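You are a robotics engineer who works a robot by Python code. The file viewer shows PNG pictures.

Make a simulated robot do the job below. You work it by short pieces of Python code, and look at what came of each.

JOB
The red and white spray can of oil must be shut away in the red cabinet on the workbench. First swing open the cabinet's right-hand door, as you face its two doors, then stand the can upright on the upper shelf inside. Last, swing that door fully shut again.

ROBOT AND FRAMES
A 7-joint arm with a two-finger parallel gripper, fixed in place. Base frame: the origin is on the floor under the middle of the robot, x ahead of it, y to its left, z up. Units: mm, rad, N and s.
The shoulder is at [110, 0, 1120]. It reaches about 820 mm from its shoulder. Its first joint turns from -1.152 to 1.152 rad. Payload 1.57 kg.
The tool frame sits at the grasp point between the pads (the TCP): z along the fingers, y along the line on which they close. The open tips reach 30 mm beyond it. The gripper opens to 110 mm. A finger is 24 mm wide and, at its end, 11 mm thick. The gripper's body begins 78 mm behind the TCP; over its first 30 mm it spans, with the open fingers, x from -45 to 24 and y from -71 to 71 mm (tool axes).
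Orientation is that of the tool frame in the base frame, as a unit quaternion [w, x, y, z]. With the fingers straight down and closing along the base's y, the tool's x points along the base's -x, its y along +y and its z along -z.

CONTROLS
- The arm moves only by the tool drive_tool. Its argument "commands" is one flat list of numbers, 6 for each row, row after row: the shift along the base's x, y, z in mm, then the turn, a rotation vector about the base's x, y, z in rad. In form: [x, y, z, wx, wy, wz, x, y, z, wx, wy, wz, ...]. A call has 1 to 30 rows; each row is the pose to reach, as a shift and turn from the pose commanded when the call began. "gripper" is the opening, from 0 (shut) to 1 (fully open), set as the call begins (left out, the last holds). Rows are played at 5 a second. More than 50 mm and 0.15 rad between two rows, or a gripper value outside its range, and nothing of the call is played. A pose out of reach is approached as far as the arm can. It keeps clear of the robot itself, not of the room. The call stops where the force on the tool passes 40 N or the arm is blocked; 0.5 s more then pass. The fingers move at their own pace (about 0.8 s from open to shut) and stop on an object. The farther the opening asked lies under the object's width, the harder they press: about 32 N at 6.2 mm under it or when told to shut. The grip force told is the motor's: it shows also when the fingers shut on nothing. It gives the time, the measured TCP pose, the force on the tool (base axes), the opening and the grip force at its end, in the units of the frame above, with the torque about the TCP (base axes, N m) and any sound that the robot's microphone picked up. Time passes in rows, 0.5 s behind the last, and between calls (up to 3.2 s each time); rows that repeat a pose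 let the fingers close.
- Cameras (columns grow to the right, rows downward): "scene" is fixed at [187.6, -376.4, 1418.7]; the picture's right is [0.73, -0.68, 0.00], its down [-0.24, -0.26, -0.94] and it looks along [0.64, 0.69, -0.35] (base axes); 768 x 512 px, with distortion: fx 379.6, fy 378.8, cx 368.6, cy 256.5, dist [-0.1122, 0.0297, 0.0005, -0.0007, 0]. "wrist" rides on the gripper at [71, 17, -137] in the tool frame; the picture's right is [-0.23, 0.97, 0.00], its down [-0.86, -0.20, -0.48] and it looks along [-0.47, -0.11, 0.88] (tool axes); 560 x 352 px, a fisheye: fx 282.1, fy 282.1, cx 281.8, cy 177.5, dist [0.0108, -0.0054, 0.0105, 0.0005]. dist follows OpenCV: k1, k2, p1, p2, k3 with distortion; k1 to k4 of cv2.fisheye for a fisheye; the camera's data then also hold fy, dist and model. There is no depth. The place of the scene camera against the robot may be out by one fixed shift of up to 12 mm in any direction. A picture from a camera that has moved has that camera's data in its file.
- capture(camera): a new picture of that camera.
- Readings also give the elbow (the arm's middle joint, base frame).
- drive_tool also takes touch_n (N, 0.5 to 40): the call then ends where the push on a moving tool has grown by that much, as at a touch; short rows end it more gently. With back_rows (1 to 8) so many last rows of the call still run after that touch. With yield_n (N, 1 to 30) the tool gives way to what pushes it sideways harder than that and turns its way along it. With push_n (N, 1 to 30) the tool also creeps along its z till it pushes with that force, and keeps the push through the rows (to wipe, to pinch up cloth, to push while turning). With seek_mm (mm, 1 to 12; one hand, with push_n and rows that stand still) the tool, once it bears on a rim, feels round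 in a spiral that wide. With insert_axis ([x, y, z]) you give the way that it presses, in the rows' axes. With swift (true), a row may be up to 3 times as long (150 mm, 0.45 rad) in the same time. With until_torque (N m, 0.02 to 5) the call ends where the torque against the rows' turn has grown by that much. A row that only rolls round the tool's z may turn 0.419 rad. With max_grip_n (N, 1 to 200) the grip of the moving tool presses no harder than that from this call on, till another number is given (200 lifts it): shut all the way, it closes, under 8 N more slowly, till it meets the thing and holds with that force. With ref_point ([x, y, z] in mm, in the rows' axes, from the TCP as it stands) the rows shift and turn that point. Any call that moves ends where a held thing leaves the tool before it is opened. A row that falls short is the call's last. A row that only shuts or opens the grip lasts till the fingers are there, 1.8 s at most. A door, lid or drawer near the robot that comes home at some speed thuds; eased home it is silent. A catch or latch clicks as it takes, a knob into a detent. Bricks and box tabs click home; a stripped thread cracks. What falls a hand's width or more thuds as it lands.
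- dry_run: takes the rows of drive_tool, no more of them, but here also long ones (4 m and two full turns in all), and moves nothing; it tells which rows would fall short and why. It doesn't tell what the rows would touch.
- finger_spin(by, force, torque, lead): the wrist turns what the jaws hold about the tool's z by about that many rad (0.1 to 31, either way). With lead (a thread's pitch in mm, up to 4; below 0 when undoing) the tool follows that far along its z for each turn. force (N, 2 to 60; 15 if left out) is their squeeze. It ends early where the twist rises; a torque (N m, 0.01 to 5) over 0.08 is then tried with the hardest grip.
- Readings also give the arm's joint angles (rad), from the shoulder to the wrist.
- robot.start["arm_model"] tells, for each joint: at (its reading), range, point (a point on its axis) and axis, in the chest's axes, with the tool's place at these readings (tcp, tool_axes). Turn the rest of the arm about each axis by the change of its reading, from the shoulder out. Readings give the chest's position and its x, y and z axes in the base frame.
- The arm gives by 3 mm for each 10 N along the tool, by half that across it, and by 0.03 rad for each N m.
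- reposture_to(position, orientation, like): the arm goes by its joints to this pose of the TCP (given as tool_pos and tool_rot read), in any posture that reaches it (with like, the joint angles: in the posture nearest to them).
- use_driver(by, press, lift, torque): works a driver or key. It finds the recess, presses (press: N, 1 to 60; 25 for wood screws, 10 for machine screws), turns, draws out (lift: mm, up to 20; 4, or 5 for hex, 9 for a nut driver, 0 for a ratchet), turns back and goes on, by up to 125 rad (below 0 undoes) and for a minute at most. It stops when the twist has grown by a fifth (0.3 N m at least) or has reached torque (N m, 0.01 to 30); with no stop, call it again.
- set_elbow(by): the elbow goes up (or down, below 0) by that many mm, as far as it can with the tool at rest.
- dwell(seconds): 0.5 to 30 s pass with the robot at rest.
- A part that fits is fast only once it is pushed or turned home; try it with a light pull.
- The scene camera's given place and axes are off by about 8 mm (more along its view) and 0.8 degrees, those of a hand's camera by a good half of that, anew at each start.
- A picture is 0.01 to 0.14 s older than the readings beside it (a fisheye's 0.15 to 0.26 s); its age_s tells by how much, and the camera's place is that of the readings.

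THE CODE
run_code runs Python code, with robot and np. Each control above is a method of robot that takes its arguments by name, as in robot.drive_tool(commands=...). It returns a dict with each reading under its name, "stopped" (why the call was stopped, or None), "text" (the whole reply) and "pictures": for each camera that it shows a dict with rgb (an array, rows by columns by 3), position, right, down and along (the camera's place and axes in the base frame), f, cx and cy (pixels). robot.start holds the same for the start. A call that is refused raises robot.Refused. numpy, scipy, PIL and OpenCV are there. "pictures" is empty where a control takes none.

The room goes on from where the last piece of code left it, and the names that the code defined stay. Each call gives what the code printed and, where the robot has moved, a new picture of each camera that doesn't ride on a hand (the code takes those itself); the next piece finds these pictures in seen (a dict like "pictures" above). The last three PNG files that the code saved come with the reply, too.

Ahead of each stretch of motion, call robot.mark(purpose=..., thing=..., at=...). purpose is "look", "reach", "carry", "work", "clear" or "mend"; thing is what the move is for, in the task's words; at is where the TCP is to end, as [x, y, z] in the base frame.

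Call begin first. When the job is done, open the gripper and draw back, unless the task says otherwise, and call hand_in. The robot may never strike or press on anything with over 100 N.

Request:
begin()

```text
The code runs in /workdir/runs/start0.
clock: 0.0
tool_pos: [355.9, 6.3, 1324.3]
tool_rot: [0.001, 0.0, 1.0, -0.001]
force: [-1.0, -0.2, 0.1]
ft_torque: [-0.02, -0.02, 0.0]
width: 109.9
grasp_force: 0.1
joint angles: [-0.201, -0.019, 0.016, 1.257, 0.0, 1.904, 0.216]
elbow: [130.4, 5.2, 1458.5]
chest position: [109.5, -0.0, 1119.2]
chest axes: [[1.0, 0.0, 0.0], [0.0, 1.0, 0.0], [0.0, 0.0, 1.0]]
at 0 s; pictures: scene
```

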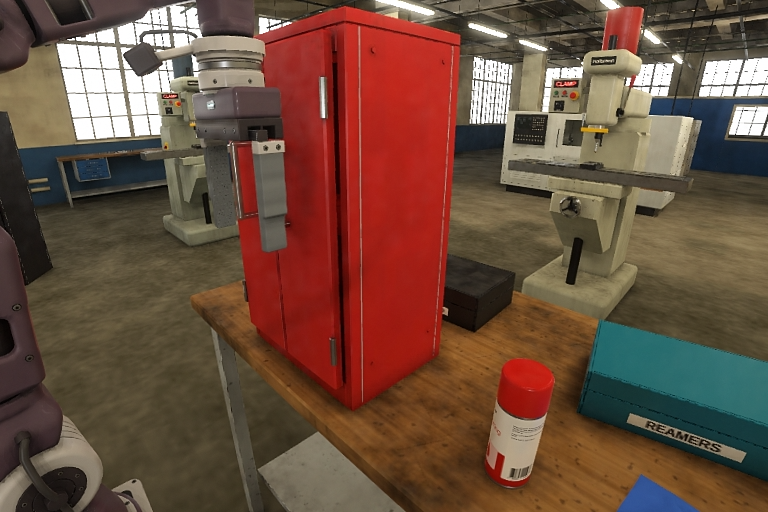

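```python
import json
from PIL import Image
s=robot.start
for k,v in s.items():
    if k not in('pictures',): print(k, v)
for c,p in s['pictures'].items():
    print(c,{k:v for k,v in p.items() if k!='rgb'})
r=robot.capture(camera='wrist')
print(r['text'])
pw=r['pictures']['wrist']
print({k:v for k,v in pw.items() if k!='rgb'})
Image.fromarray(pw['rgb']).resize((1120,704),Image.LANCZOS).save('w0.png')
ps=s['pictures']['scene']
Image.fromarray(ps['rgb']).resize((1536,1024),Image.LANCZOS).save('s0.png')
```

```text
stopped None
text clock: 0.0
tool_pos: [355.9, 6.3, 1324.3]
tool_rot: [0.001, 0.0, 1.0, -0.001]
force: [-1.0, -0.2, 0.1]
ft_torque: [-0.02, -0.02, 0.0]
width: 109.9
grasp_force: 0.1
joint angles: [-0.201, -0.019, 0.016, 1.257, 0.0, 1.904, 0.216]
elbow: [130.4, 5.2, 1458.5]
chest position: [109.5, -0.0, 1119.2]
chest axes: [[1.0, 0.0, 0.0], [0.0, 1.0, 0.0], [0.0, 0.0, 1.0]]
clock 0.0
tool_pos [355.9, 6.3, 1324.3]
tool_rot [0.001, 0.0, 1.0, -0.001]
force [-1.0, -0.2, 0.1]
ft_torque [-0.02, -0.02, 0.0]
width 109.9
grasp_force 0.1
joint angles [-0.201, -0.019, 0.016, 1.257, 0.0, 1.904, 0.216]
elbow [130.4, 5.2, 1458.5]
chest position [109.5, -0.0, 1119.2]
chest axes [[1.0, 0.0, 0.0], [0.0, 1.0, 0.0], [0.0, 0.0, 1.0]]
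arm_model {'at': [-0.20141, -0.02007, 0.01518, 1.25751, 0.00017, 1.90398, 0.21677], 'range': [[-1.11701, 1.11701], [-1.46608, 2.05949], [-2.56563, 2.56563], [0.03491, 2.56563], [-2.86234, 2.86234], [-2.00713, 2.00713], [-3.00197, 3.00197]], 'point': [[0.0, 0.0, -114.0], [0.0, 0.0, 0.0], [-2.0, -0.4, 100.9], [19.7, 4.4, 336.9], [83.0, 18.4, 387.8], [245.9, 6.8, 442.0], [245.9, 6.8, 378.0]], 'axis': [[0.0, 0.0, -1.0], [-0.2001, 0.9798, 0.0], [-0.0196, -0.004, 0.9998], [-0.2149, 0.9766, -0.0003], [0.9229, 0.2032, 0.3271], [-0.215, 0.9766, -0.0001], [0.0001, 0.0, -1.0]], 'slides': [False, False, False, False, False, False, False], 'tcp': [245.9, 6.8, 205.0], 'tool_axes': [[-1.0, 0.0, -0.0001], [0.0, 1.0, 0.0], [0.0001, 0.0, -1.0]]}
scene {'position': array([ 187.6, -376.4, 1418.7]), 'right': array([ 0.7325, -0.6808,  0.    ]), 'down': array([-0.2402, -0.2585, -0.9357]), 'along': array([ 0.637 ,  0.6854, -0.3529]), 'f': 379.6, 'cx': 368.6, 'cy': 256.5, 'fy': 378.8, 'dist': array([-0.1122,  0.0297,  0.0005, -0.0007,  0.    ]), 'model': 'radial', 'age_s': 0.108}
wrist {'position': array([ 285.6,   23.1, 1461.9]), 'right': array([0.2284, 0.9735, 0.0018]), 'down': array([ 0.8544, -0.2013,  0.4791]), 'along': array([ 0.4668, -0.1079, -0.8777]), 'f': 282.1, 'cx': 281.8, 'cy': 177.5, 'fy': 282.1, 'dist': array([ 0.0108, -0.0054,  0.0105,  0.0005]), 'model': 'fisheye', 'age_s': 0.185}
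taken
{'position': array([ 285.6,   23.1, 1461.9]), 'right': array([0.2284, 0.9735, 0.0018]), 'down': array([ 0.8544, -0.2013,  0.4791]), 'along': array([ 0.4668, -0.1079, -0.8777]), 'f': 282.1, 'cx': 281.8, 'cy': 177.5, 'fy': 282.1, 'dist': array([ 0.0108, -0.0054,  0.0105,  0.0005]), 'model': 'fisheye', 'age_s': 0.185}
at 0 s; pictures: w0.png, s0.png
```

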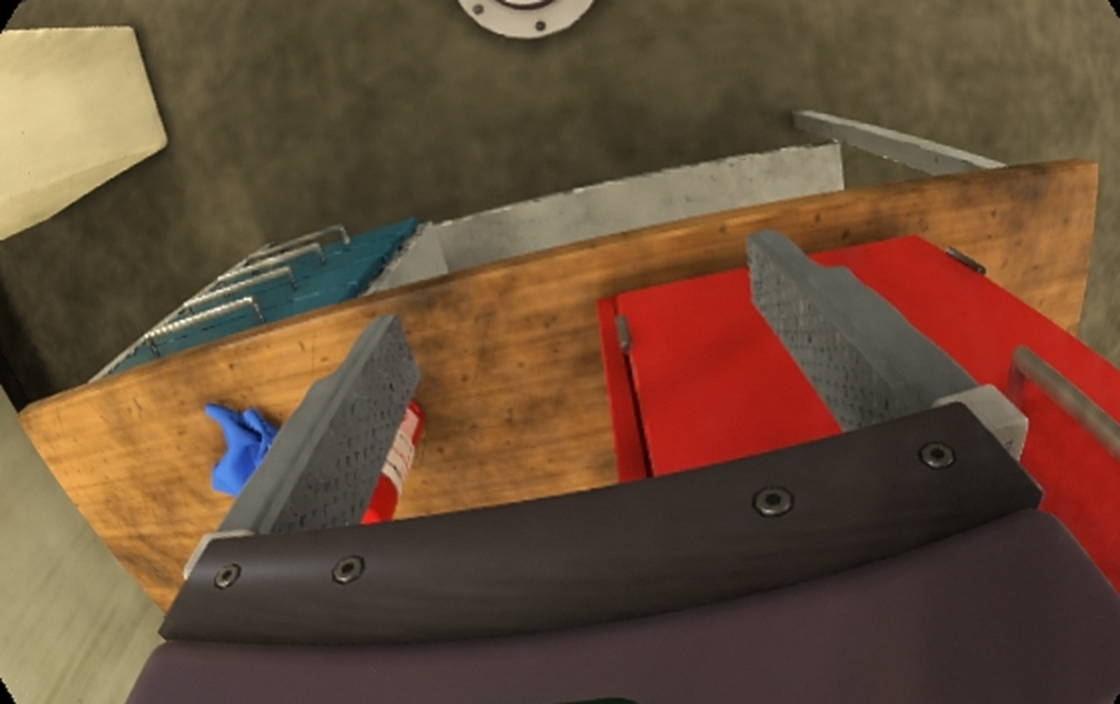

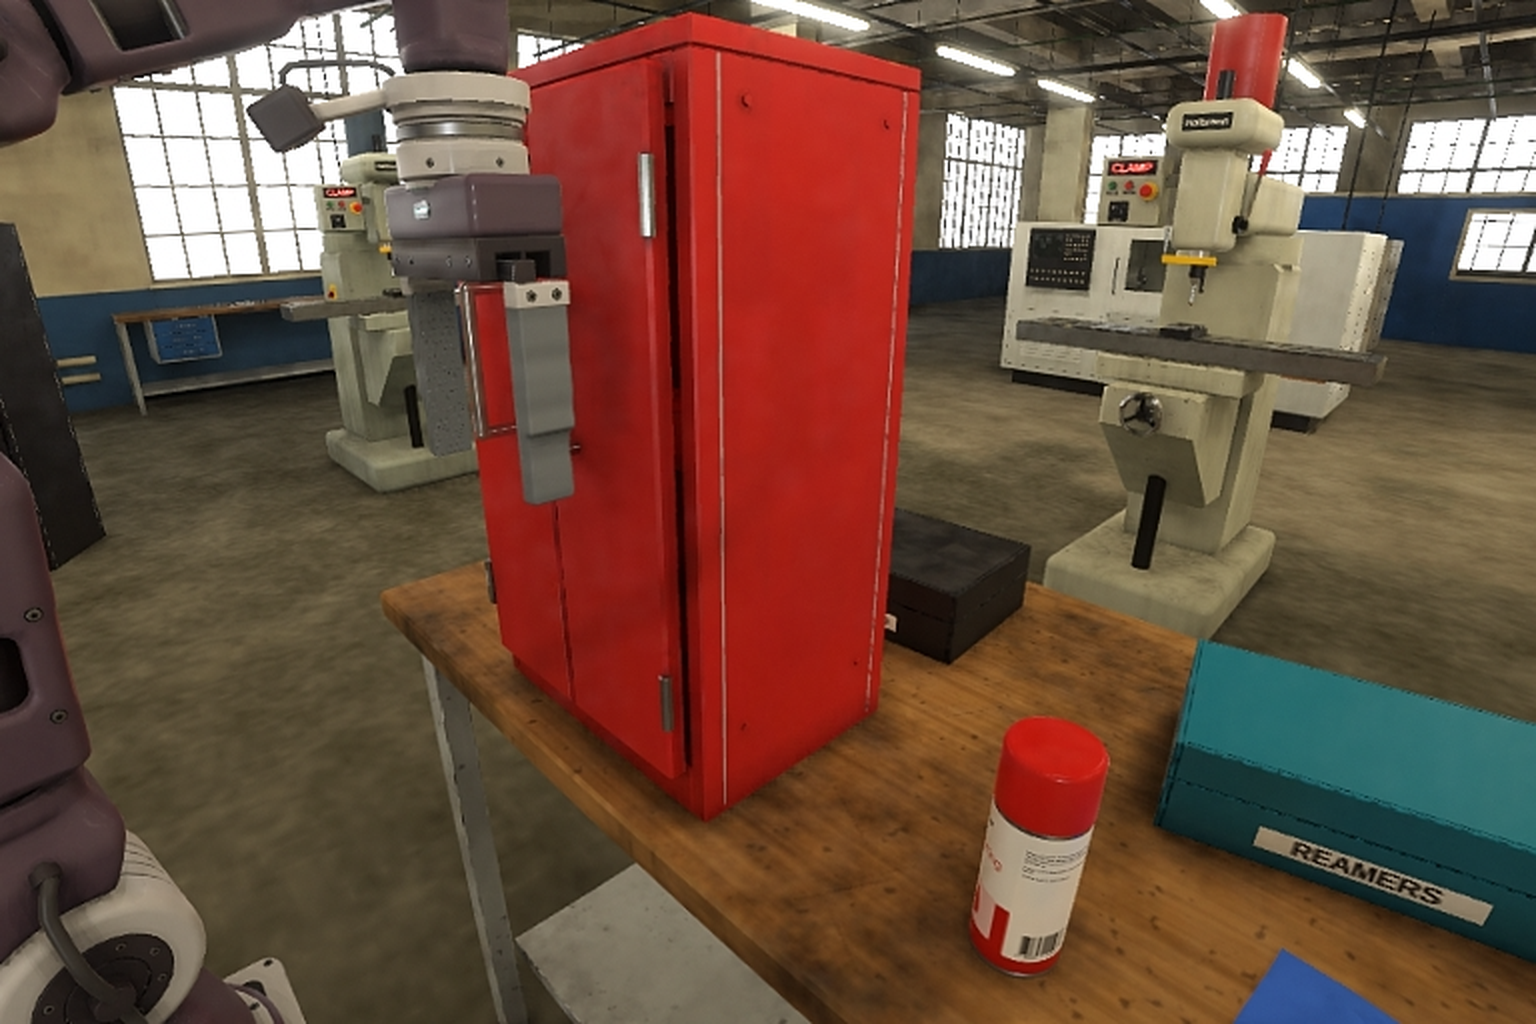

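```python
import cv2
from scipy.spatial.transform import Rotation as Rot
from scipy.optimize import least_squares
np.set_printoptions(precision=3,suppress=True,linewidth=150)
def Kof(p): return np.array([[p['f'],0,p['cx']],[0,p.get('fy',p['f']),p['cy']],[0,0,1.]])
def Rof(p): return np.array([p['right'],p['down'],p['along']],float)
def ray(p,uv):
    uv=np.array(uv,float).reshape(-1,1,2)
    if p['model']=='fisheye':
        xd=(uv[:,0,0]-p['cx'])/p['f']; yd=(uv[:,0,1]-p['cy'])/p['fy']
        rd=np.hypot(xd,yd); th=rd.copy(); k=p['dist']
        for i in range(30):
            th=rd/(1+k[0]*th**2+k[1]*th**4+k[2]*th**6+k[3]*th**8)
        d=np.stack([np.sin(th)*xd/np.maximum(rd,1e-9),np.sin(th)*yd/np.maximum(rd,1e-9),np.cos(th)],1)
    else:
        n=cv2.undistortPointsIter(uv,Kof(p),np.array(p['dist'],float),None,None,(3,100,1e-9))[:,0,:]
        d=np.c_[n,np.ones(len(n))]
    d=d@Rof(p); d/=np.linalg.norm(d,axis=1)[:,None]
    return d[0] if len(d)==1 else d
def proj(p,X):
    X=np.array(X,float).reshape(-1,3)
    c=(X-np.array(p['position']))@Rof(p).T
    if p['model']=='fisheye':
        r=np.hypot(c[:,0],c[:,1]); th=np.arctan2(r,c[:,2]); k=p['dist']
        td=th*(1+k[0]*th**2+k[1]*th**4+k[2]*th**6+k[3]*th**8)
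        o=np.c_[p['cx']+p['f']*td*c[:,0]/np.maximum(r,1e-9),p['cy']+p['fy']*td*c[:,1]/np.maximum(r,1e-9)]
    else:
        o=cv2.projectPoints(c.reshape(-1,1,3),np.zeros(3),np.zeros(3),Kof(p),np.array(p['dist'],float))[0][:,0,:]
    return o[0] if len(o)==1 else o
def tri(obs):
    A=np.zeros((3,3));b=np.zeros(3)
    for p,uv in obs:
        d=ray(p,uv);M=np.eye(3)-np.outer(d,d);A+=M;b+=M@np.array(p['position'])
    X=np.linalg.solve(A,b)
    return X,[np.round(proj(p,X)-np.array(uv),1) for p,uv in obs]
def onz(p,uv,z):
    d=ray(p,uv);o=np.array(p['position']);return o+d*(z-o[2])/d[2]
def onplane(p,uv,P,n):
    d=ray(p,uv);o=np.array(p['position']);n=np.array(n,float);return o+d*((np.array(P)-o)@n)/(d@n)
from PIL import ImageDraw
def crop(p,box,sc,name,pts=None,grid=True,gam=1.0):
    a=p['rgb']
    if gam!=1: a=(255*(a/255.)**gam).astype(np.uint8)
    im=Image.fromarray(a).crop(box).resize(((box[2]-box[0])*sc,(box[3]-box[1])*sc),Image.BICUBIC)
    d=ImageDraw.Draw(im)
    if grid:
        st=10 if sc>=6 else 20
        for x in range((box[0]//st+1)*st,box[2],st):
            X=(x-box[0]+.5)*sc; d.line([X,0,X,8],fill=(0,255,255)); d.text((X+2,8),str(x),fill=(0,255,255))
        for y in range((box[1]//st+1)*st,box[3],st):
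            Y=(y-box[1]+.5)*sc; d.line([0,Y,8,Y],fill=(0,255,255)); d.text((10,Y-4),str(y),fill=(0,255,255))
    if pts is not None:
        for u,v in np.array(pts).reshape(-1,2):
            X=(u-box[0]+.5)*sc;Y=(v-box[1]+.5)*sc
            d.ellipse([X-3,Y-3,X+3,Y+3],outline=(0,255,0))
    im.save(name)
S0=ps;W0=pw
crop(S0,(180,0,400,260),5,'a.png')
crop(S0,(180,260,400,440),6,'b.png')
crop(W0,(280,40,560,300),5,'c.png')
```

```text
at 0 s; pictures: a.png, b.png, c.png
```

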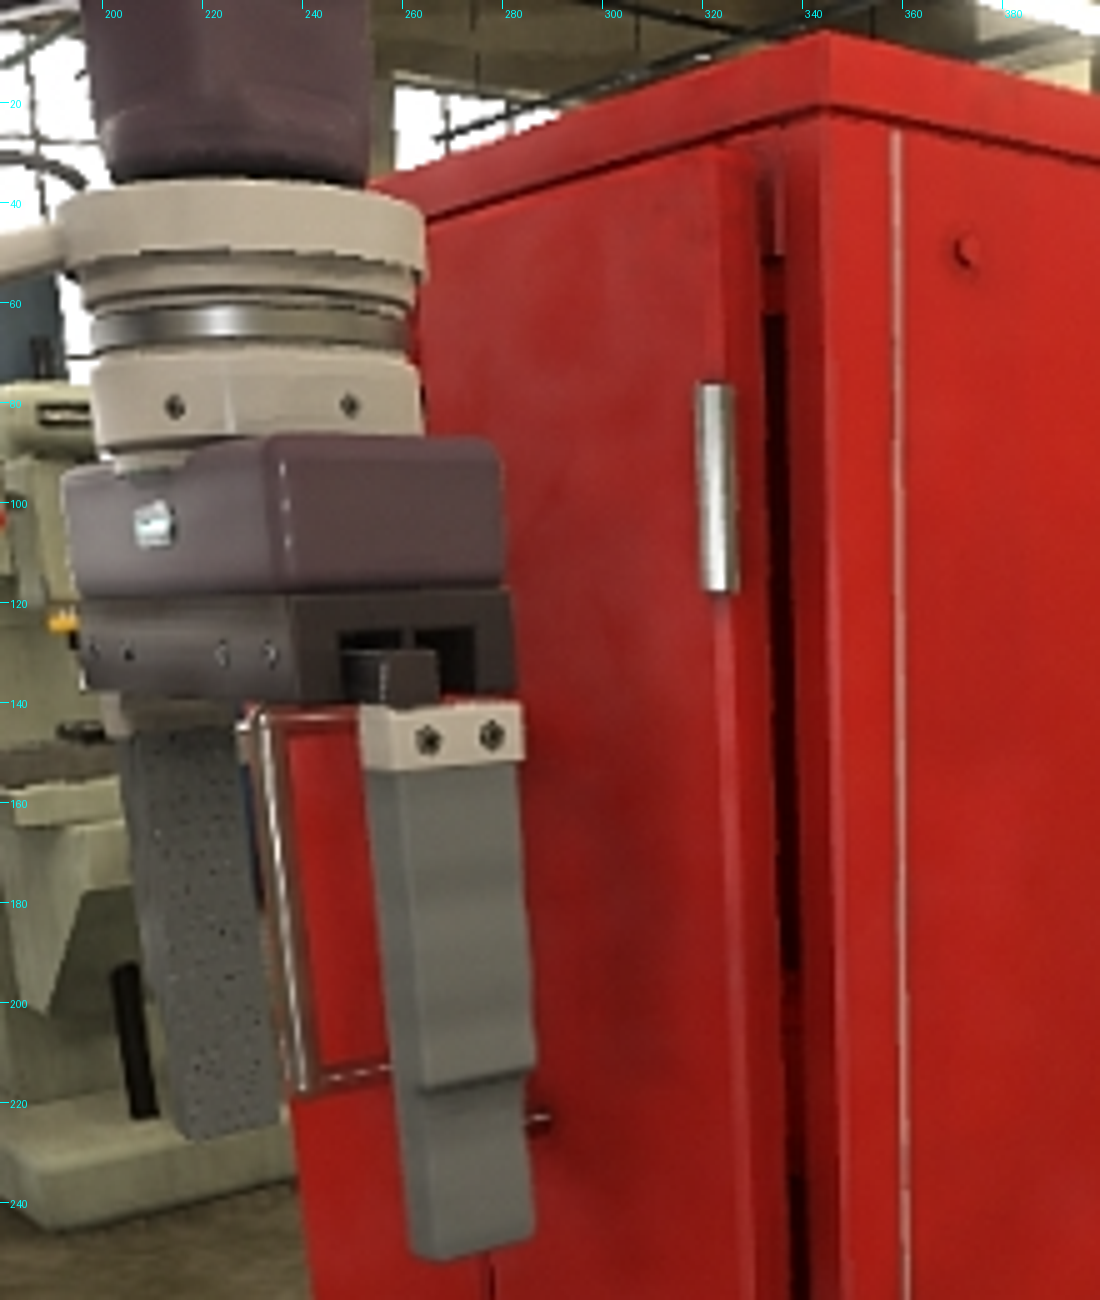

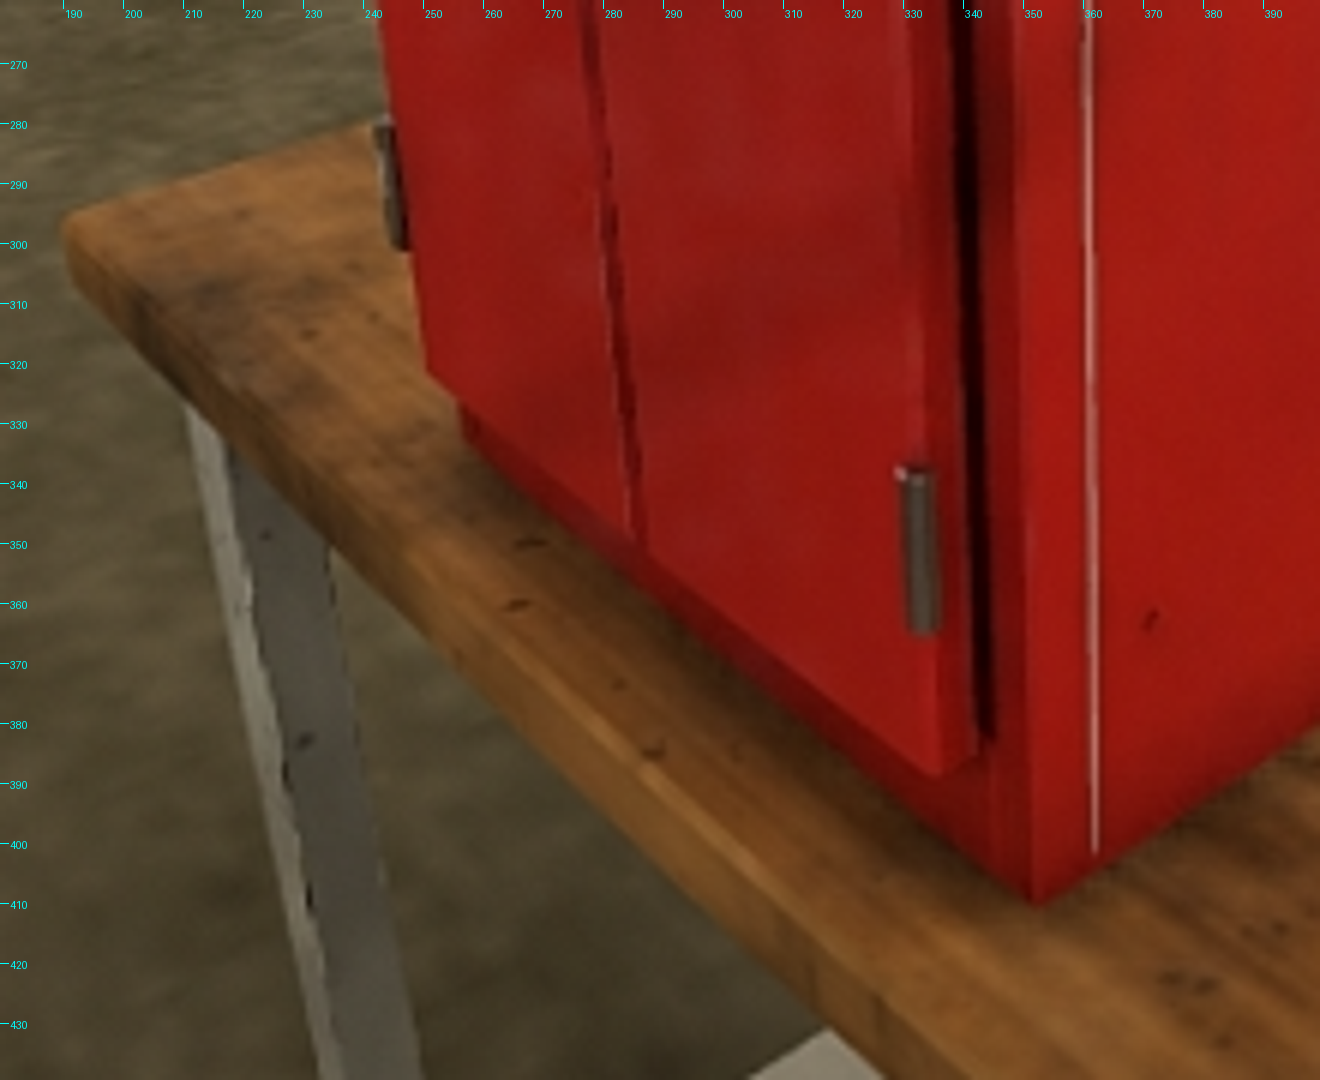

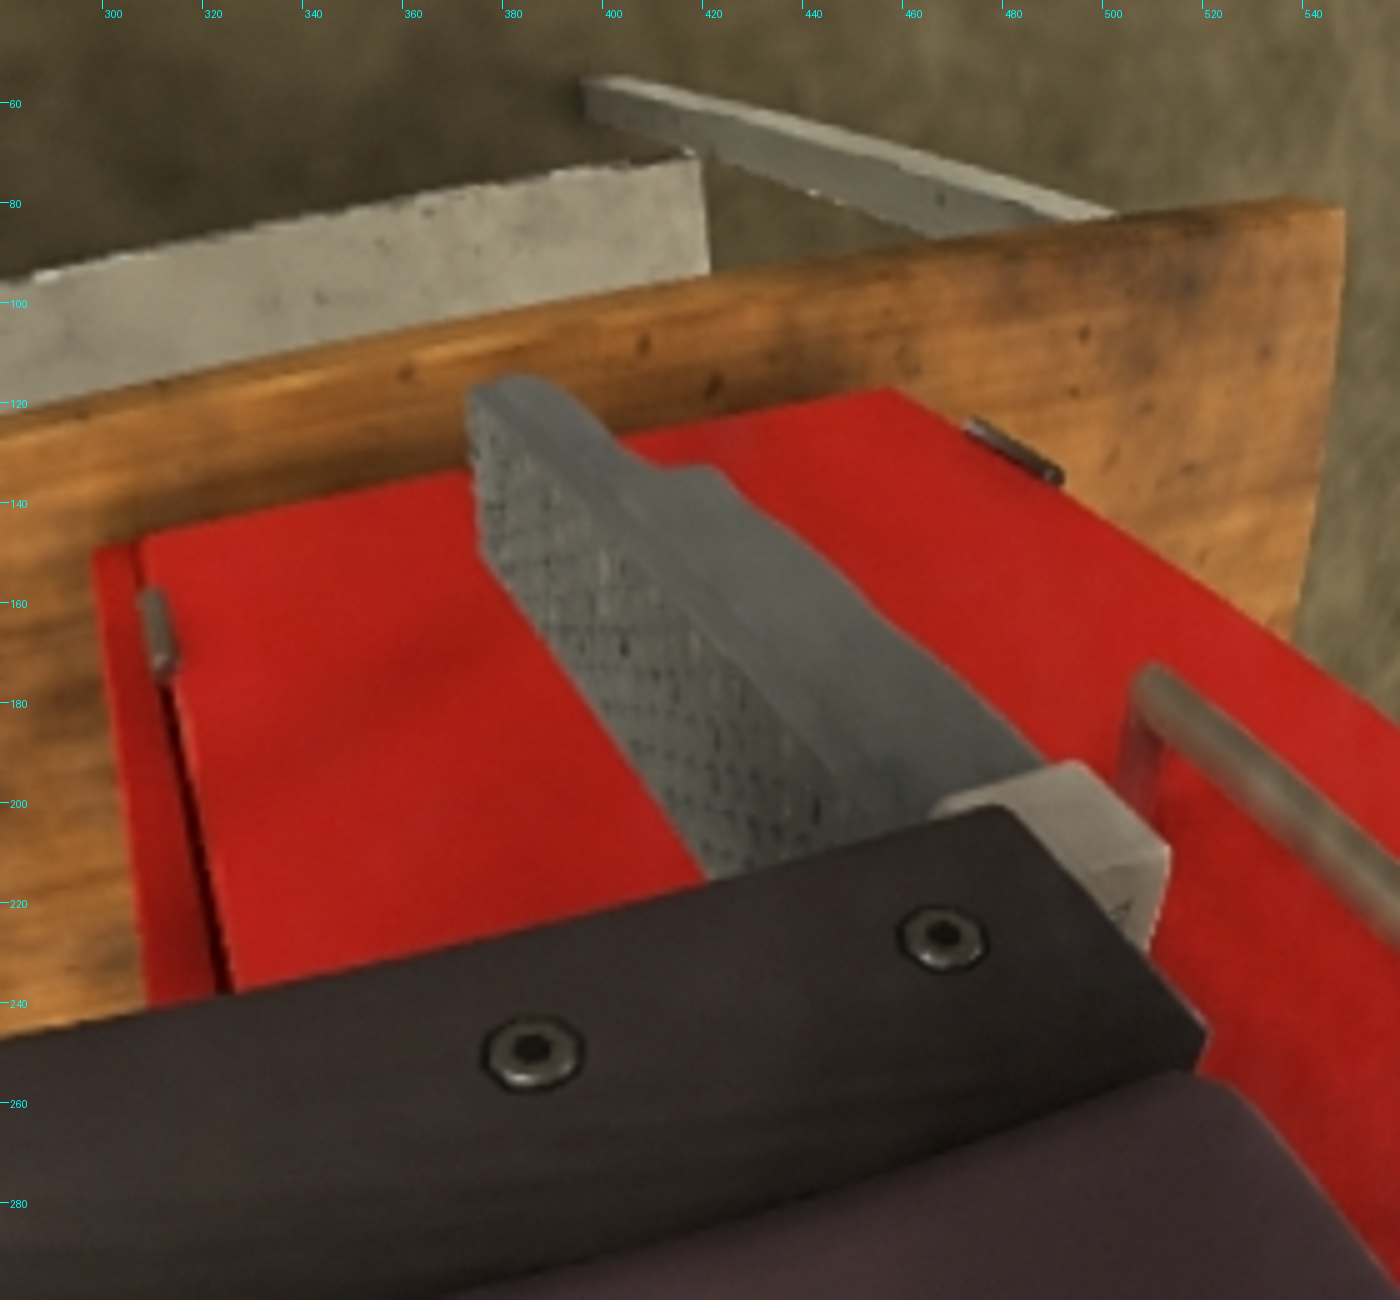

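```python
C={'cab_corner':((352.3,410),(297.5,149.5)),'Rdoor_br':((335.5,388.5),(308,147)),'Ldoor_bl':((250.5,321.5),(457,117)),
'hinge_top':((332,337),(312.5,173)),'hinge_bot':((333.3,365),(309.5,158)),'tab':((190.5,297),(548,81)),
'k1':((288.5,384.5),(360.5,114)),'k2':((265.5,360),(408,108.5)),'k3':((268,350),(422,116.5)),'handle':((240,216),(510,176)),'Lh_top':((243,280),(491,135)),'Lh_bot':((246,301),(473,125))}
for k,(a,b) in C.items(): print(k,*tri([(S0,a),(W0,b)]))
# check on the fingers
T=np.array(s['tool_pos'])
print(proj(S0,[T+[0,55,-30],T+[0,-55,-30],T+[12,-66,-30],T+[-12,-66,-30],T+[-12,-55,-30],T+[-12,55,-30],T+[12,55,-30]]))
crop(S0,(440,320,640,512),6,'a.png')
crop(W0,(60,120,280,300),6,'b.png')
crop(S0,(320,0,520,200),6,'c.png')
```

```text
cab_corner [502.69    4.424 956.116] [array([-0.7,  0.5]), array([-0. ,  0.7])]
Rdoor_br [484.477  25.051 999.084] [array([-1.1,  0.7]), array([-0.1,  1.2])]
Ldoor_bl [484.51  326.736 994.583] [array([-1.1,  0.5]), array([-0.1,  1.3])]
hinge_top [ 481.946   23.465 1100.83 ] [array([-0.7,  0.5]), array([-0.1,  0.9])]
hinge_bot [ 482.09    23.717 1048.64 ] [array([-0.7,  0.5]), array([-0.1,  0.8])]
tab [456.132 671.244 935.058] [array([-2.3,  0.4]), array([-0.6,  2.3])]
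k1 [459.593 137.314 952.114] [array([-1.3,  0.7]), array([-0.1,  1.4])]
k2 [467.011 238.012 949.042] [array([-1.3,  0.6]), array([-0.1,  1.4])]
k3 [490.334 270.147 946.265] [array([-1.3,  0.6]), array([-0.1,  1.4])]
handle [ 451.269  234.668 1255.876] [array([-0.9,  0.6]), array([-0.1,  1.7])]
Lh_top [ 486.616  339.806 1089.866] [array([-0.7,  0.3]), array([-0.1,  1. ])]
Lh_bot [ 483.769  331.967 1043.736] [array([-0.7,  0.3]), array([-0.1,  0.9])]
[[223.957 225.829]
 [268.485 247.773]
 [284.649 247.712]
 [262.991 253.379]
 [257.594 250.549]
 [214.379 227.786]
 [233.27  223.935]]
at 0 s; pictures: a.png, b.png, c.png
```

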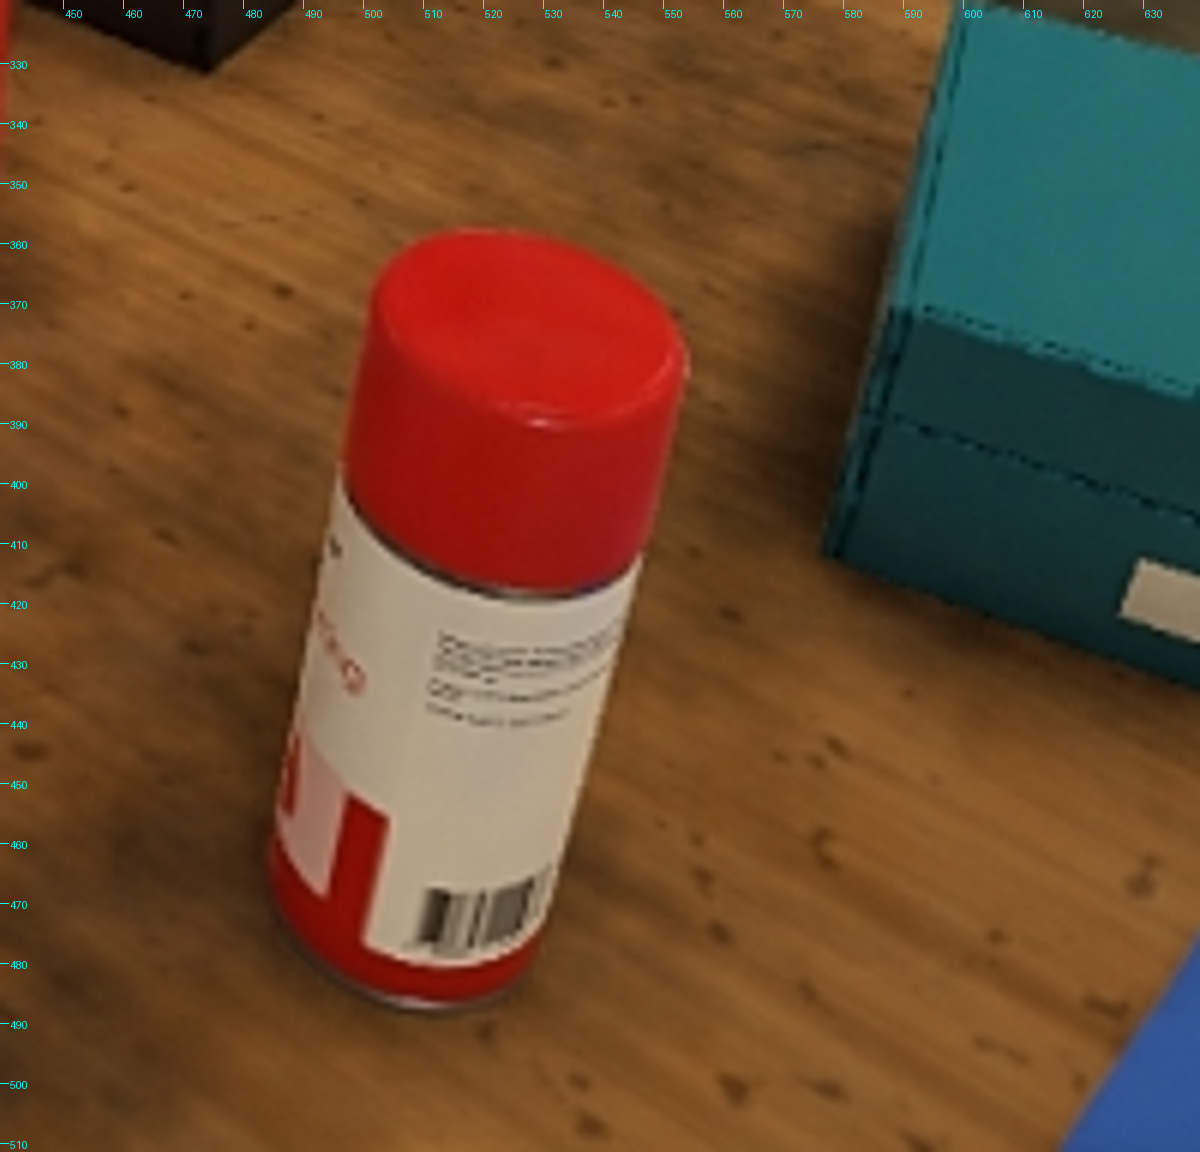

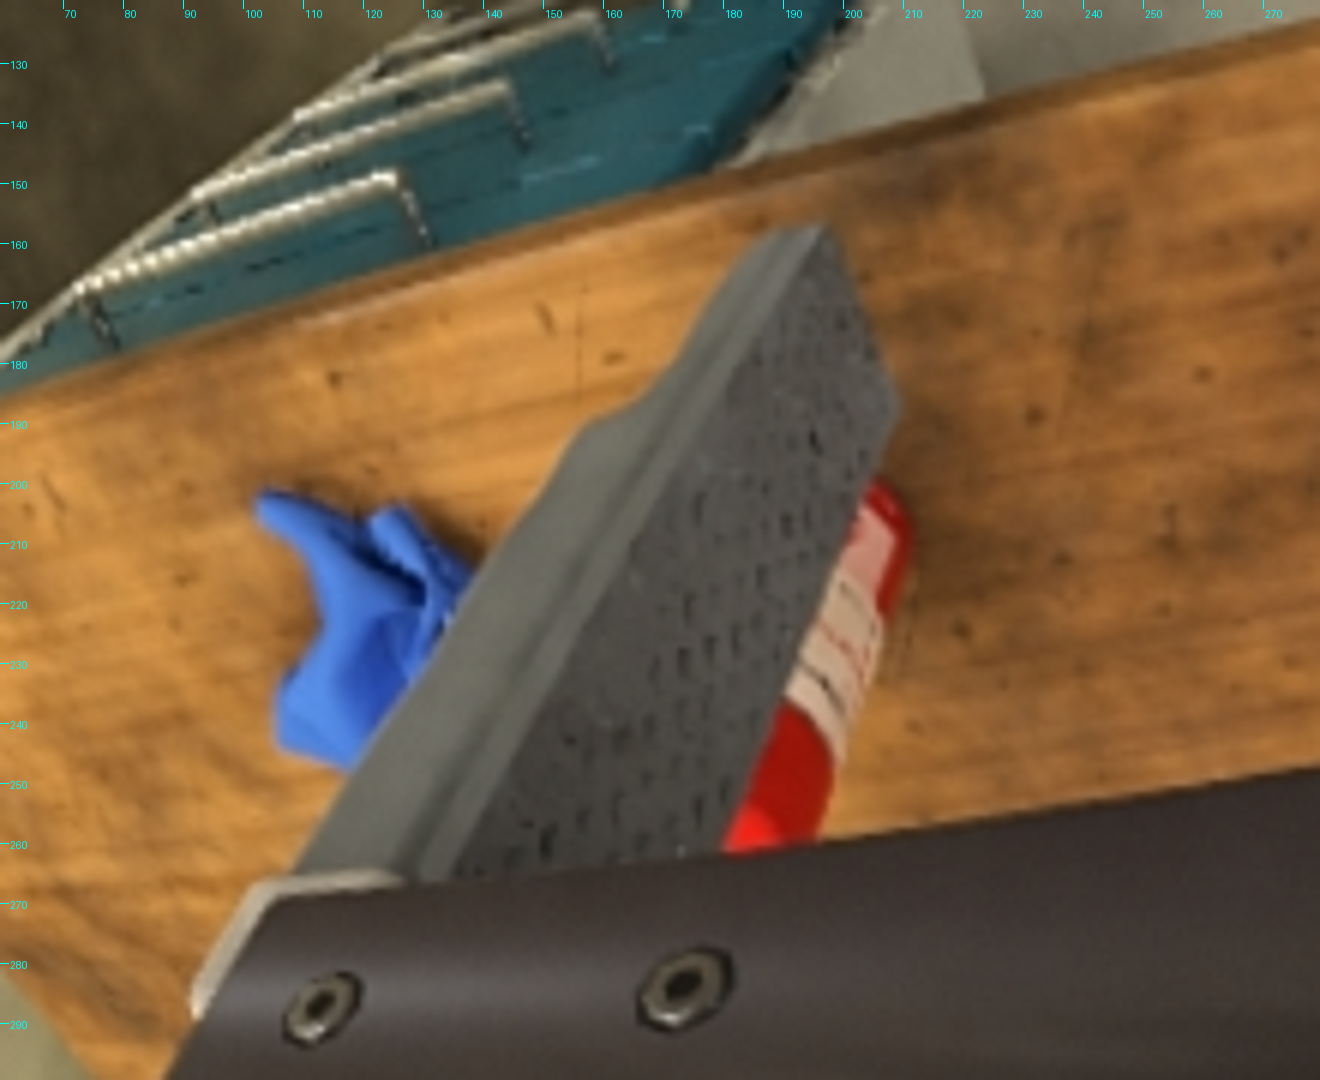

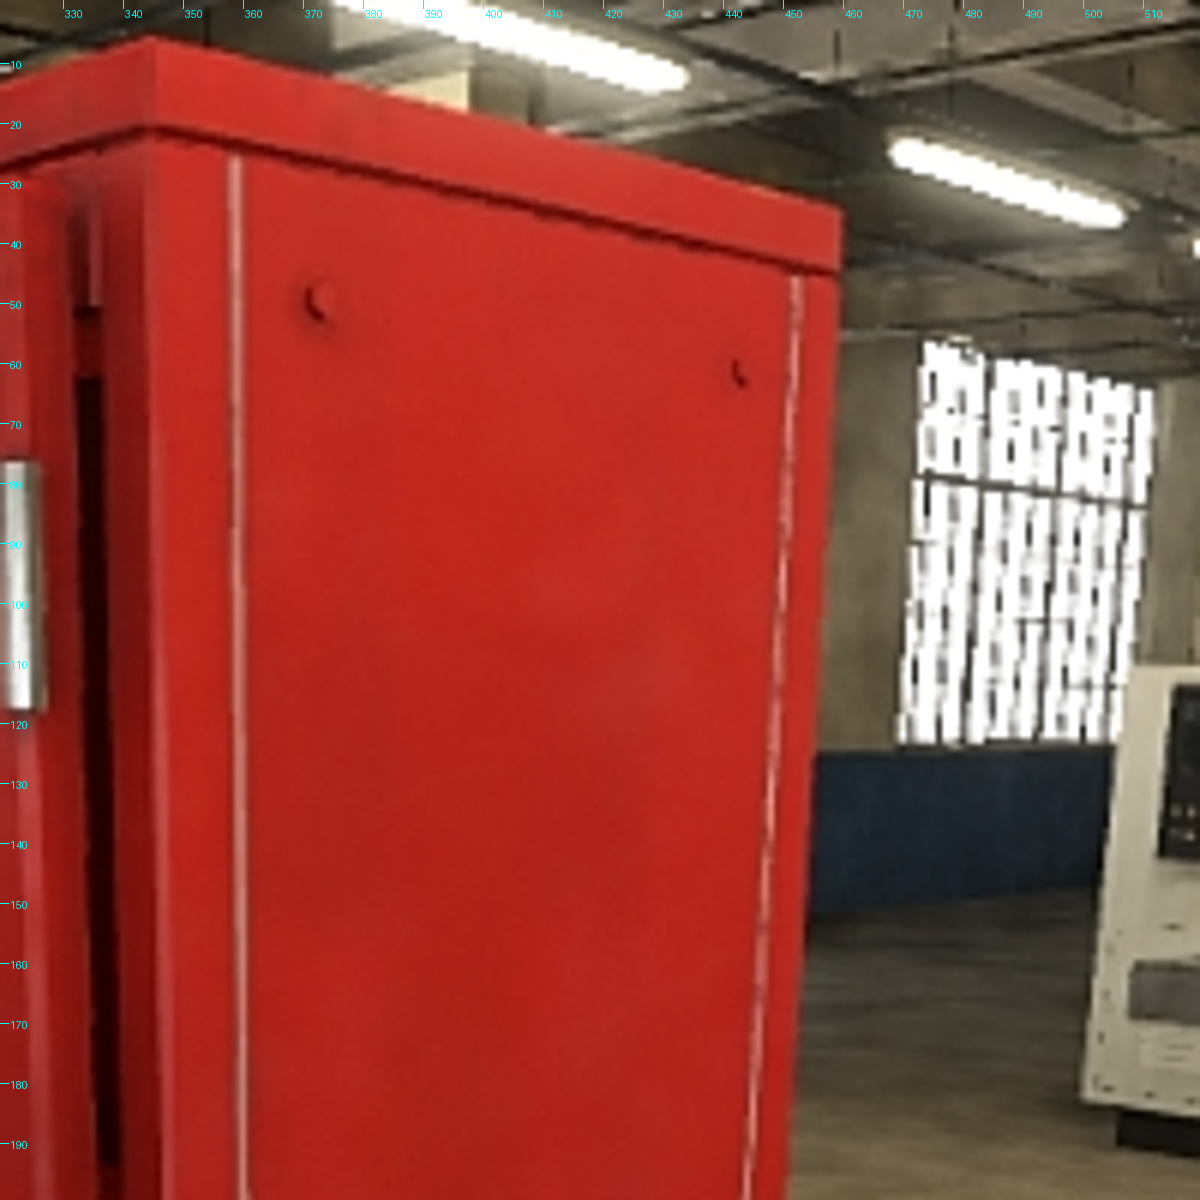

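```python
zt=954
print('cab rear corner',onz(S0,(438.5,355.5),zt),'front',onz(S0,(352.3,410),zt))
print('top',onplane(S0,(345,6),(503,4,0),(1,0,0)),onplane(S0,(345,20.5),(503,4,0),(1,0,0)))
for n,uv in dict(gap_top=(284.5,330),gapbot=(286.5,352),gap2=(278,262),post=(289,223),uh_t=(322.5,76),uh_b=(323.5,118),doortop=(323,29),Lpost=(258,213.5)).items():
    print(n,onplane(S0,uv,(484.5,0,0),(1,0,0)))
for n,uv in dict(h_top=(231.5,142.5),h_bot=(240,216)).items(): print(n,onplane(S0,uv,(451.3,0,0),(1,0,0)))
for uv in [(334,52),(334,62),(338,194),(339,234),(343.5,382)]:
    print(uv,[onplane(S0,uv,(x,0,0),(1,0,0)) for x in (503,520)])
# can fit by silhouette points
def canfit():
    bot=[(486,470),(490,477),(497,483),(508,487.5),(518,486.5),(525,483),(529,476)]
    top=[(501.5,368),(505,362),(511,358.7),(520,357.5),(530,359),(540,363),(549,370),(553.5,378)]
    def res(v):
        r=[np.linalg.norm(onz(S0,u,zt+2)[:2]-v[:2])-v[2] for u in bot]
        r+=[np.linalg.norm(onz(S0,u,zt+v[3])[:2]-v[:2])-v[2]+1.5 for u in top]
        return r
    o=least_squares(res,[530,-230,27,160]);print(o.x,o.fun)
canfit()
print('reamers',onz(S0,(577,412),zt),onz(S0,(767,480),zt),'rag',onz(S0,(641,475),zt+15),onz(W0,(103,203),zt),onz(W0,(118,247),zt))
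print('table edge',[onz(W0,u,zt) for u in [(110,174),(250,133),(370,108),(500,86)]])
AM=s['arm_model'];CH=np.array(s['chest position'])
Q0=np.array(AM['at']);PT=np.array(AM['point']);AX=np.array(AM['axis']);AX/=np.linalg.norm(AX,axis=1)[:,None];RG=np.array(AM['range'])
def fk(q,full=False):
    R=np.eye(3);t=np.zeros(3);P=[];A=[]
    for i in range(7):
        P.append(R@PT[i]+t+CH);A.append(R@AX[i])
        Ri=Rot.from_rotvec(AX[i]*(q[i]-Q0[i])).as_matrix()
        t=R@(PT[i]-Ri@PT[i])+t;R=R@Ri
    p=R@np.array(AM['tcp'])+t+CH;Rt=R@np.array(AM['tool_axes']).T
    return (p,Rt,np.array(P),np.array(A)) if full else (p,Rt)
def ik(p,R,q0,w=0.02,qref=None):
    qref=q0 if qref is None else qref
    def res(q):
        a,b=fk(q);return np.r_[(a-p)/100,Rot.from_matrix(b@R.T).as_rotvec()*2,w*(q-qref)]
    o=least_squares(res,np.clip(q0,RG[:,0]+1e-3,RG[:,1]-1e-3),bounds=(RG[:,0],RG[:,1]))
    a,b=fk(o.x);return o.x,np.linalg.norm(a-p),np.linalg.norm(Rot.from_matrix(b@R.T).as_rotvec())
def Rtool(yaw,pitch=0,roll=0):
    # yaw deg about z, pitch deg downward; roll 0 = camera below
    R0=np.array([[0,0,-1],[0,1,0],[1,0,0]],float).T
    return Rot.from_euler('z',yaw,degrees=True).as_matrix()@Rot.from_euler('y',pitch,degrees=True).as_matrix()@R0@Rot.from_euler('z',roll,degrees=True).as_matrix()
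print(Rtool(0,90), fk(Q0))
for nm,p,R in [('handle',(436,117,1320),Rtool(10)),('prehandle',(385,108,1320),Rtool(10)),('handle p20',(436,117,1320),Rtool(10,20))]:
    q,e,er=ik(np.array(p),R,Q0);print(nm,q,e,er,fk(q,True)[2][3])
```

```text
cab rear corner [737.299   3.133 954.   ] front [505.797   6.242 954.   ]
top [ 503.       2.771 1542.744] [ 503.       3.133 1527.165]
gap_top [ 484.5    171.781 1045.273]
gapbot [484.5   172.686 995.994]
gap2 [ 484.5    171.859 1180.9  ]
post [ 484.5    125.532 1259.825]
uh_t [ 484.5     25.011 1465.91 ]
uh_b [ 484.5     25.598 1416.414]
doortop [ 484.5     21.408 1518.304]
Lpost [ 484.5    229.094 1256.335]
h_top [ 451.3    232.978 1380.235]
h_bot [ 451.3    230.563 1257.6  ]
(334, 52) [array([ 503.   ,   25.032, 1494.979]), array([ 520.   ,   46.669, 1499.091])]
(334, 62) [array([ 503.   ,   25.456, 1483.428]), array([ 520.   ,   47.116, 1486.917])]
(338, 194) [array([ 503.   ,   23.663, 1317.621]), array([ 520.   ,   45.226, 1312.173])]
(339, 234) [array([ 503.   ,   23.832, 1260.892]), array([ 520.   ,   45.405, 1252.386])]
(343.5, 382) [array([ 503.   ,   23.998, 1004.33 ]), array([520.   ,  45.579, 981.995])]
[ 586.475 -235.158   31.909  170.23 ] [-1.498 -0.543  0.201  1.113 -0.062 -0.098 -0.281  0.792  0.023  0.253  0.507  0.141 -0.435 -0.693  0.58 ]
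reamers [ 774.908 -266.177  954.   ] [ 829.681 -513.421  954.   ] rag [ 694.041 -381.515  969.   ] [ 523.748 -493.328  954.   ] [ 666.008 -534.672  954.   ]
table edge [array([ 455.445, -424.598,  954.   ]), array([447.536, -76.331, 954.   ]), array([447.941, 157.662, 954.   ]), array([443.448, 476.091, 954.   ])]
[[-1.  0.  0.]
 [ 0.  1.  0.]
 [-0.  0. -1.]] (array([ 355.4,    6.8, 1324.2]), array([[-1.,  0.,  0.],
       [ 0.,  1.,  0.],
       [-0.,  0., -1.]]))
handle [ 0.254 -0.477  0.773  2.478  0.558 -0.526 -0.155] 0.08417552747406029 0.0007333767684648544 [ -18.764   52.737 1426.896]
prehandle [ 0.197 -0.705  0.696  2.564  0.5   -0.375 -0.034] 0.07911797489025266 0.0006755134736731144 [ -85.54    56.591 1388.767]
handle p20 [ 0.345 -0.54   0.676  2.213  0.232  0.157  0.106] 0.053356233472296524 0.00046342335938993445 [ -30.763   68.225 1418.501]
at 0 s; pictures: none, as the robot has not moved
```

```python
print('body -y face',onplane(S0,(239,139),(331.9,0,0),(1,0,0)),onplane(S0,(282,138),(400.9,0,0),(1,0,0)),onplane(S0,(196.5,138),(331.9,0,0),(1,0,0)))
def quat2R(q): return Rot.from_quat([q[1],q[2],q[3],q[0]]).as_matrix()
CMD=[np.array(s['tool_pos'],float),quat2R(s['tool_rot'])]
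LAST=s
def rows_of(poses,base=None):
    p0,R0=base or CMD
    out=[]
    for p,R in poses: out+=list(np.array(p)-p0)+list(Rot.from_matrix(R@R0.T).as_rotvec())
    return [float(x) for x in out]
def steps(poses,base=None):
    P=[base or CMD]+list(poses)
    return np.array([[np.linalg.norm(np.array(b[0])-a[0]),np.linalg.norm(Rot.from_matrix(b[1]@a[1].T).as_rotvec())] for a,b in zip(P,P[1:])])
def ypr(R):
    z=R[:,2];yaw=np.degrees(np.arctan2(z[1],z[0]));pit=np.degrees(-np.arcsin(z[2]))
    M=Rtool(yaw,pit).T@R;return np.array([yaw,pit,np.degrees(np.arctan2(M[1,0],M[0,0]))])
def go(poses,**kw):
    global CMD,LAST
    r=robot.drive_tool(commands=rows_of(poses),**kw);LAST=r
    if r['stopped'] or 'touch_n' in kw or 'yield_n' in kw: CMD=[np.array(r['tool_pos'],float),quat2R(r['tool_rot'])]
    else: CMD=[np.array(poses[-1][0],float),poses[-1][1]]
    print(r['text']);print('stopped:',r['stopped'],'ypr',ypr(quat2R(r['tool_rot'])))
    return r
def ease(n,a=0.25):
    # trapezoid speed profile, n rows
    t=np.linspace(0,1,2001);v=np.minimum(1,np.minimum(t,1-t)/a+0.15);c=np.cumsum(v);c=(c-c[0])/(c[-1]-c[0])
    return np.interp(np.arange(1,n+1)/n,t,c)
def line(p1,R1,n,base=None,a=0.25):
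    p0,R0=base or CMD;rv=Rot.from_matrix(R1@R0.T).as_rotvec()
    return [(p0+(np.array(p1)-p0)*u,Rot.from_rotvec(rv*u).as_matrix()@R0) for u in ease(n,a)]
def Rz(d): return Rot.from_euler('z',d,degrees=True).as_matrix()
HG=np.array([482,23.7,0]);BAR=np.array([451,119,1320.])
def doorpose(th,yaw,pit=15,dep=14,HG=HG,BAR=BAR):
    b=HG+Rz(th)@(BAR-HG);R=Rtool(yaw,pit);return b-dep*R[:,2],R
q=Q0.copy()
pre=doorpose(0,15,15,70)
path=line(*pre,14)
print(pre[0],steps(path).max(0))
for p,R in path:
    q,e,er=ik(p,R,q);P=fk(q,True)[2]
print(q,e,P[3],P[5])
for th in range(0,121,10):
    p,R=doorpose(th,15+th*0.5)
    q,e,er=ik(p,R,q);P=fk(q,True)[2];print(th,p,q,round(e,1),round(er,3),P[3],P[5])
allp=path+[doorpose(th,15+th*0.5) for th in range(0,121,10)]
print(robot.dry_run(commands=rows_of(allp)))
```

```text
body -y face [ 331.9    -59.187 1401.158] [ 400.9    -13.218 1397.06 ] [ 331.9     46.224 1399.256]
[ 385.689  101.5   1338.117] [8.779 0.116]
[-0.021 -0.679  0.394  2.364 -0.046  0.118  0.299] 0.001826159229330461 [ -82.469    6.238 1396.722] [ 164.571   42.251 1399.485]
0 [ 437.938  115.5   1323.623] [ 0.146 -0.502  0.529  2.346 -0.025 -0.063  0.279] 0.0 0.0 [ -28.461   34.041 1425.333] [ 216.82    56.233 1385.004]
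10 [ 422.215  107.544 1323.623] [-0.136 -0.525  0.282  2.39  -0.088 -0.048  0.232] 0.0 0.0 [ -36.262  -12.485 1423.349] [ 207.089   29.293 1384.977]
20 [ 408.019   96.935 1323.623] [-0.402 -0.579  0.049  2.416 -0.144 -0.004  0.172] 0.0 0.0 [ -39.817  -62.068 1415.445] [ 200.533    0.227 1384.979]
30 [ 395.792   83.971 1323.623] [-0.629 -0.662 -0.147  2.421 -0.191  0.069  0.101] 0.0 0.0 [ -38.462 -112.609 1400.865] [ 197.528  -30.462 1384.981]
40 [ 385.918   69.021 1323.623] [-0.815 -0.764 -0.299  2.406 -0.23   0.171  0.025] 0.0 0.0 [ -31.702 -161.362 1379.84 ] [ 198.386  -62.262 1384.981]
50 [ 378.71    52.518 1323.623] [-0.966 -0.875 -0.411  2.368 -0.262  0.294 -0.052] 0.0 0.0 [ -19.357 -205.532 1353.852] [ 203.339  -94.614 1384.981]
60 [ 374.406   34.941 1323.623] [-1.093 -0.983 -0.493  2.31  -0.285  0.434 -0.128] 0.0 0.0 [  -1.797 -242.859 1325.455] [ 212.527 -126.918 1384.98 ]
70 [ 373.152   16.805 1323.623] [-1.117 -1.005 -0.594  2.189 -0.065  0.579 -0.446] 0.0 0.0 [   3.805 -251.18  1318.313] [ 225.951 -158.521 1384.985]
80 [ 375.008   -1.358 1323.623] [-1.117 -0.969 -0.736  2.048  0.158  0.747 -0.767] 0.0 0.0 [   9.182 -247.037 1326.125] [ 243.647 -188.847 1384.988]
90 [ 379.939  -19.011 1323.623] [-1.117 -0.869 -0.932  1.893  0.377  0.955 -1.073] 0.0 0.0 [  20.887 -231.102 1348.653] [ 265.403 -217.228 1384.989]
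100 [ 387.816  -35.634 1323.623] [-1.117 -0.555 -1.364  1.703  0.761  1.348 -1.516] 0.3 0.002 [  57.507 -166.771 1407.98 ] [ 290.315 -242.771 1385.074]
110 [ 398.425  -50.732 1323.623] [-1.117 -0.512 -1.441  1.665  0.793  1.427 -1.574] 14.7 0.087 [  62.639 -157.027 1414.253] [ 287.965 -251.963 1388.567]
120 [ 411.468  -63.859 1323.623] [-1.117 -0.525 -1.438  1.645  0.768  1.434 -1.578] 30.0 0.178 [  60.962 -160.443 1412.136] [ 285.824 -257.89  1391.437]
{'stopped': None, 'text': 'every row is in reach', 'every row is in reach': '', 'pictures': {}}
at 0 s; pictures: scene
```

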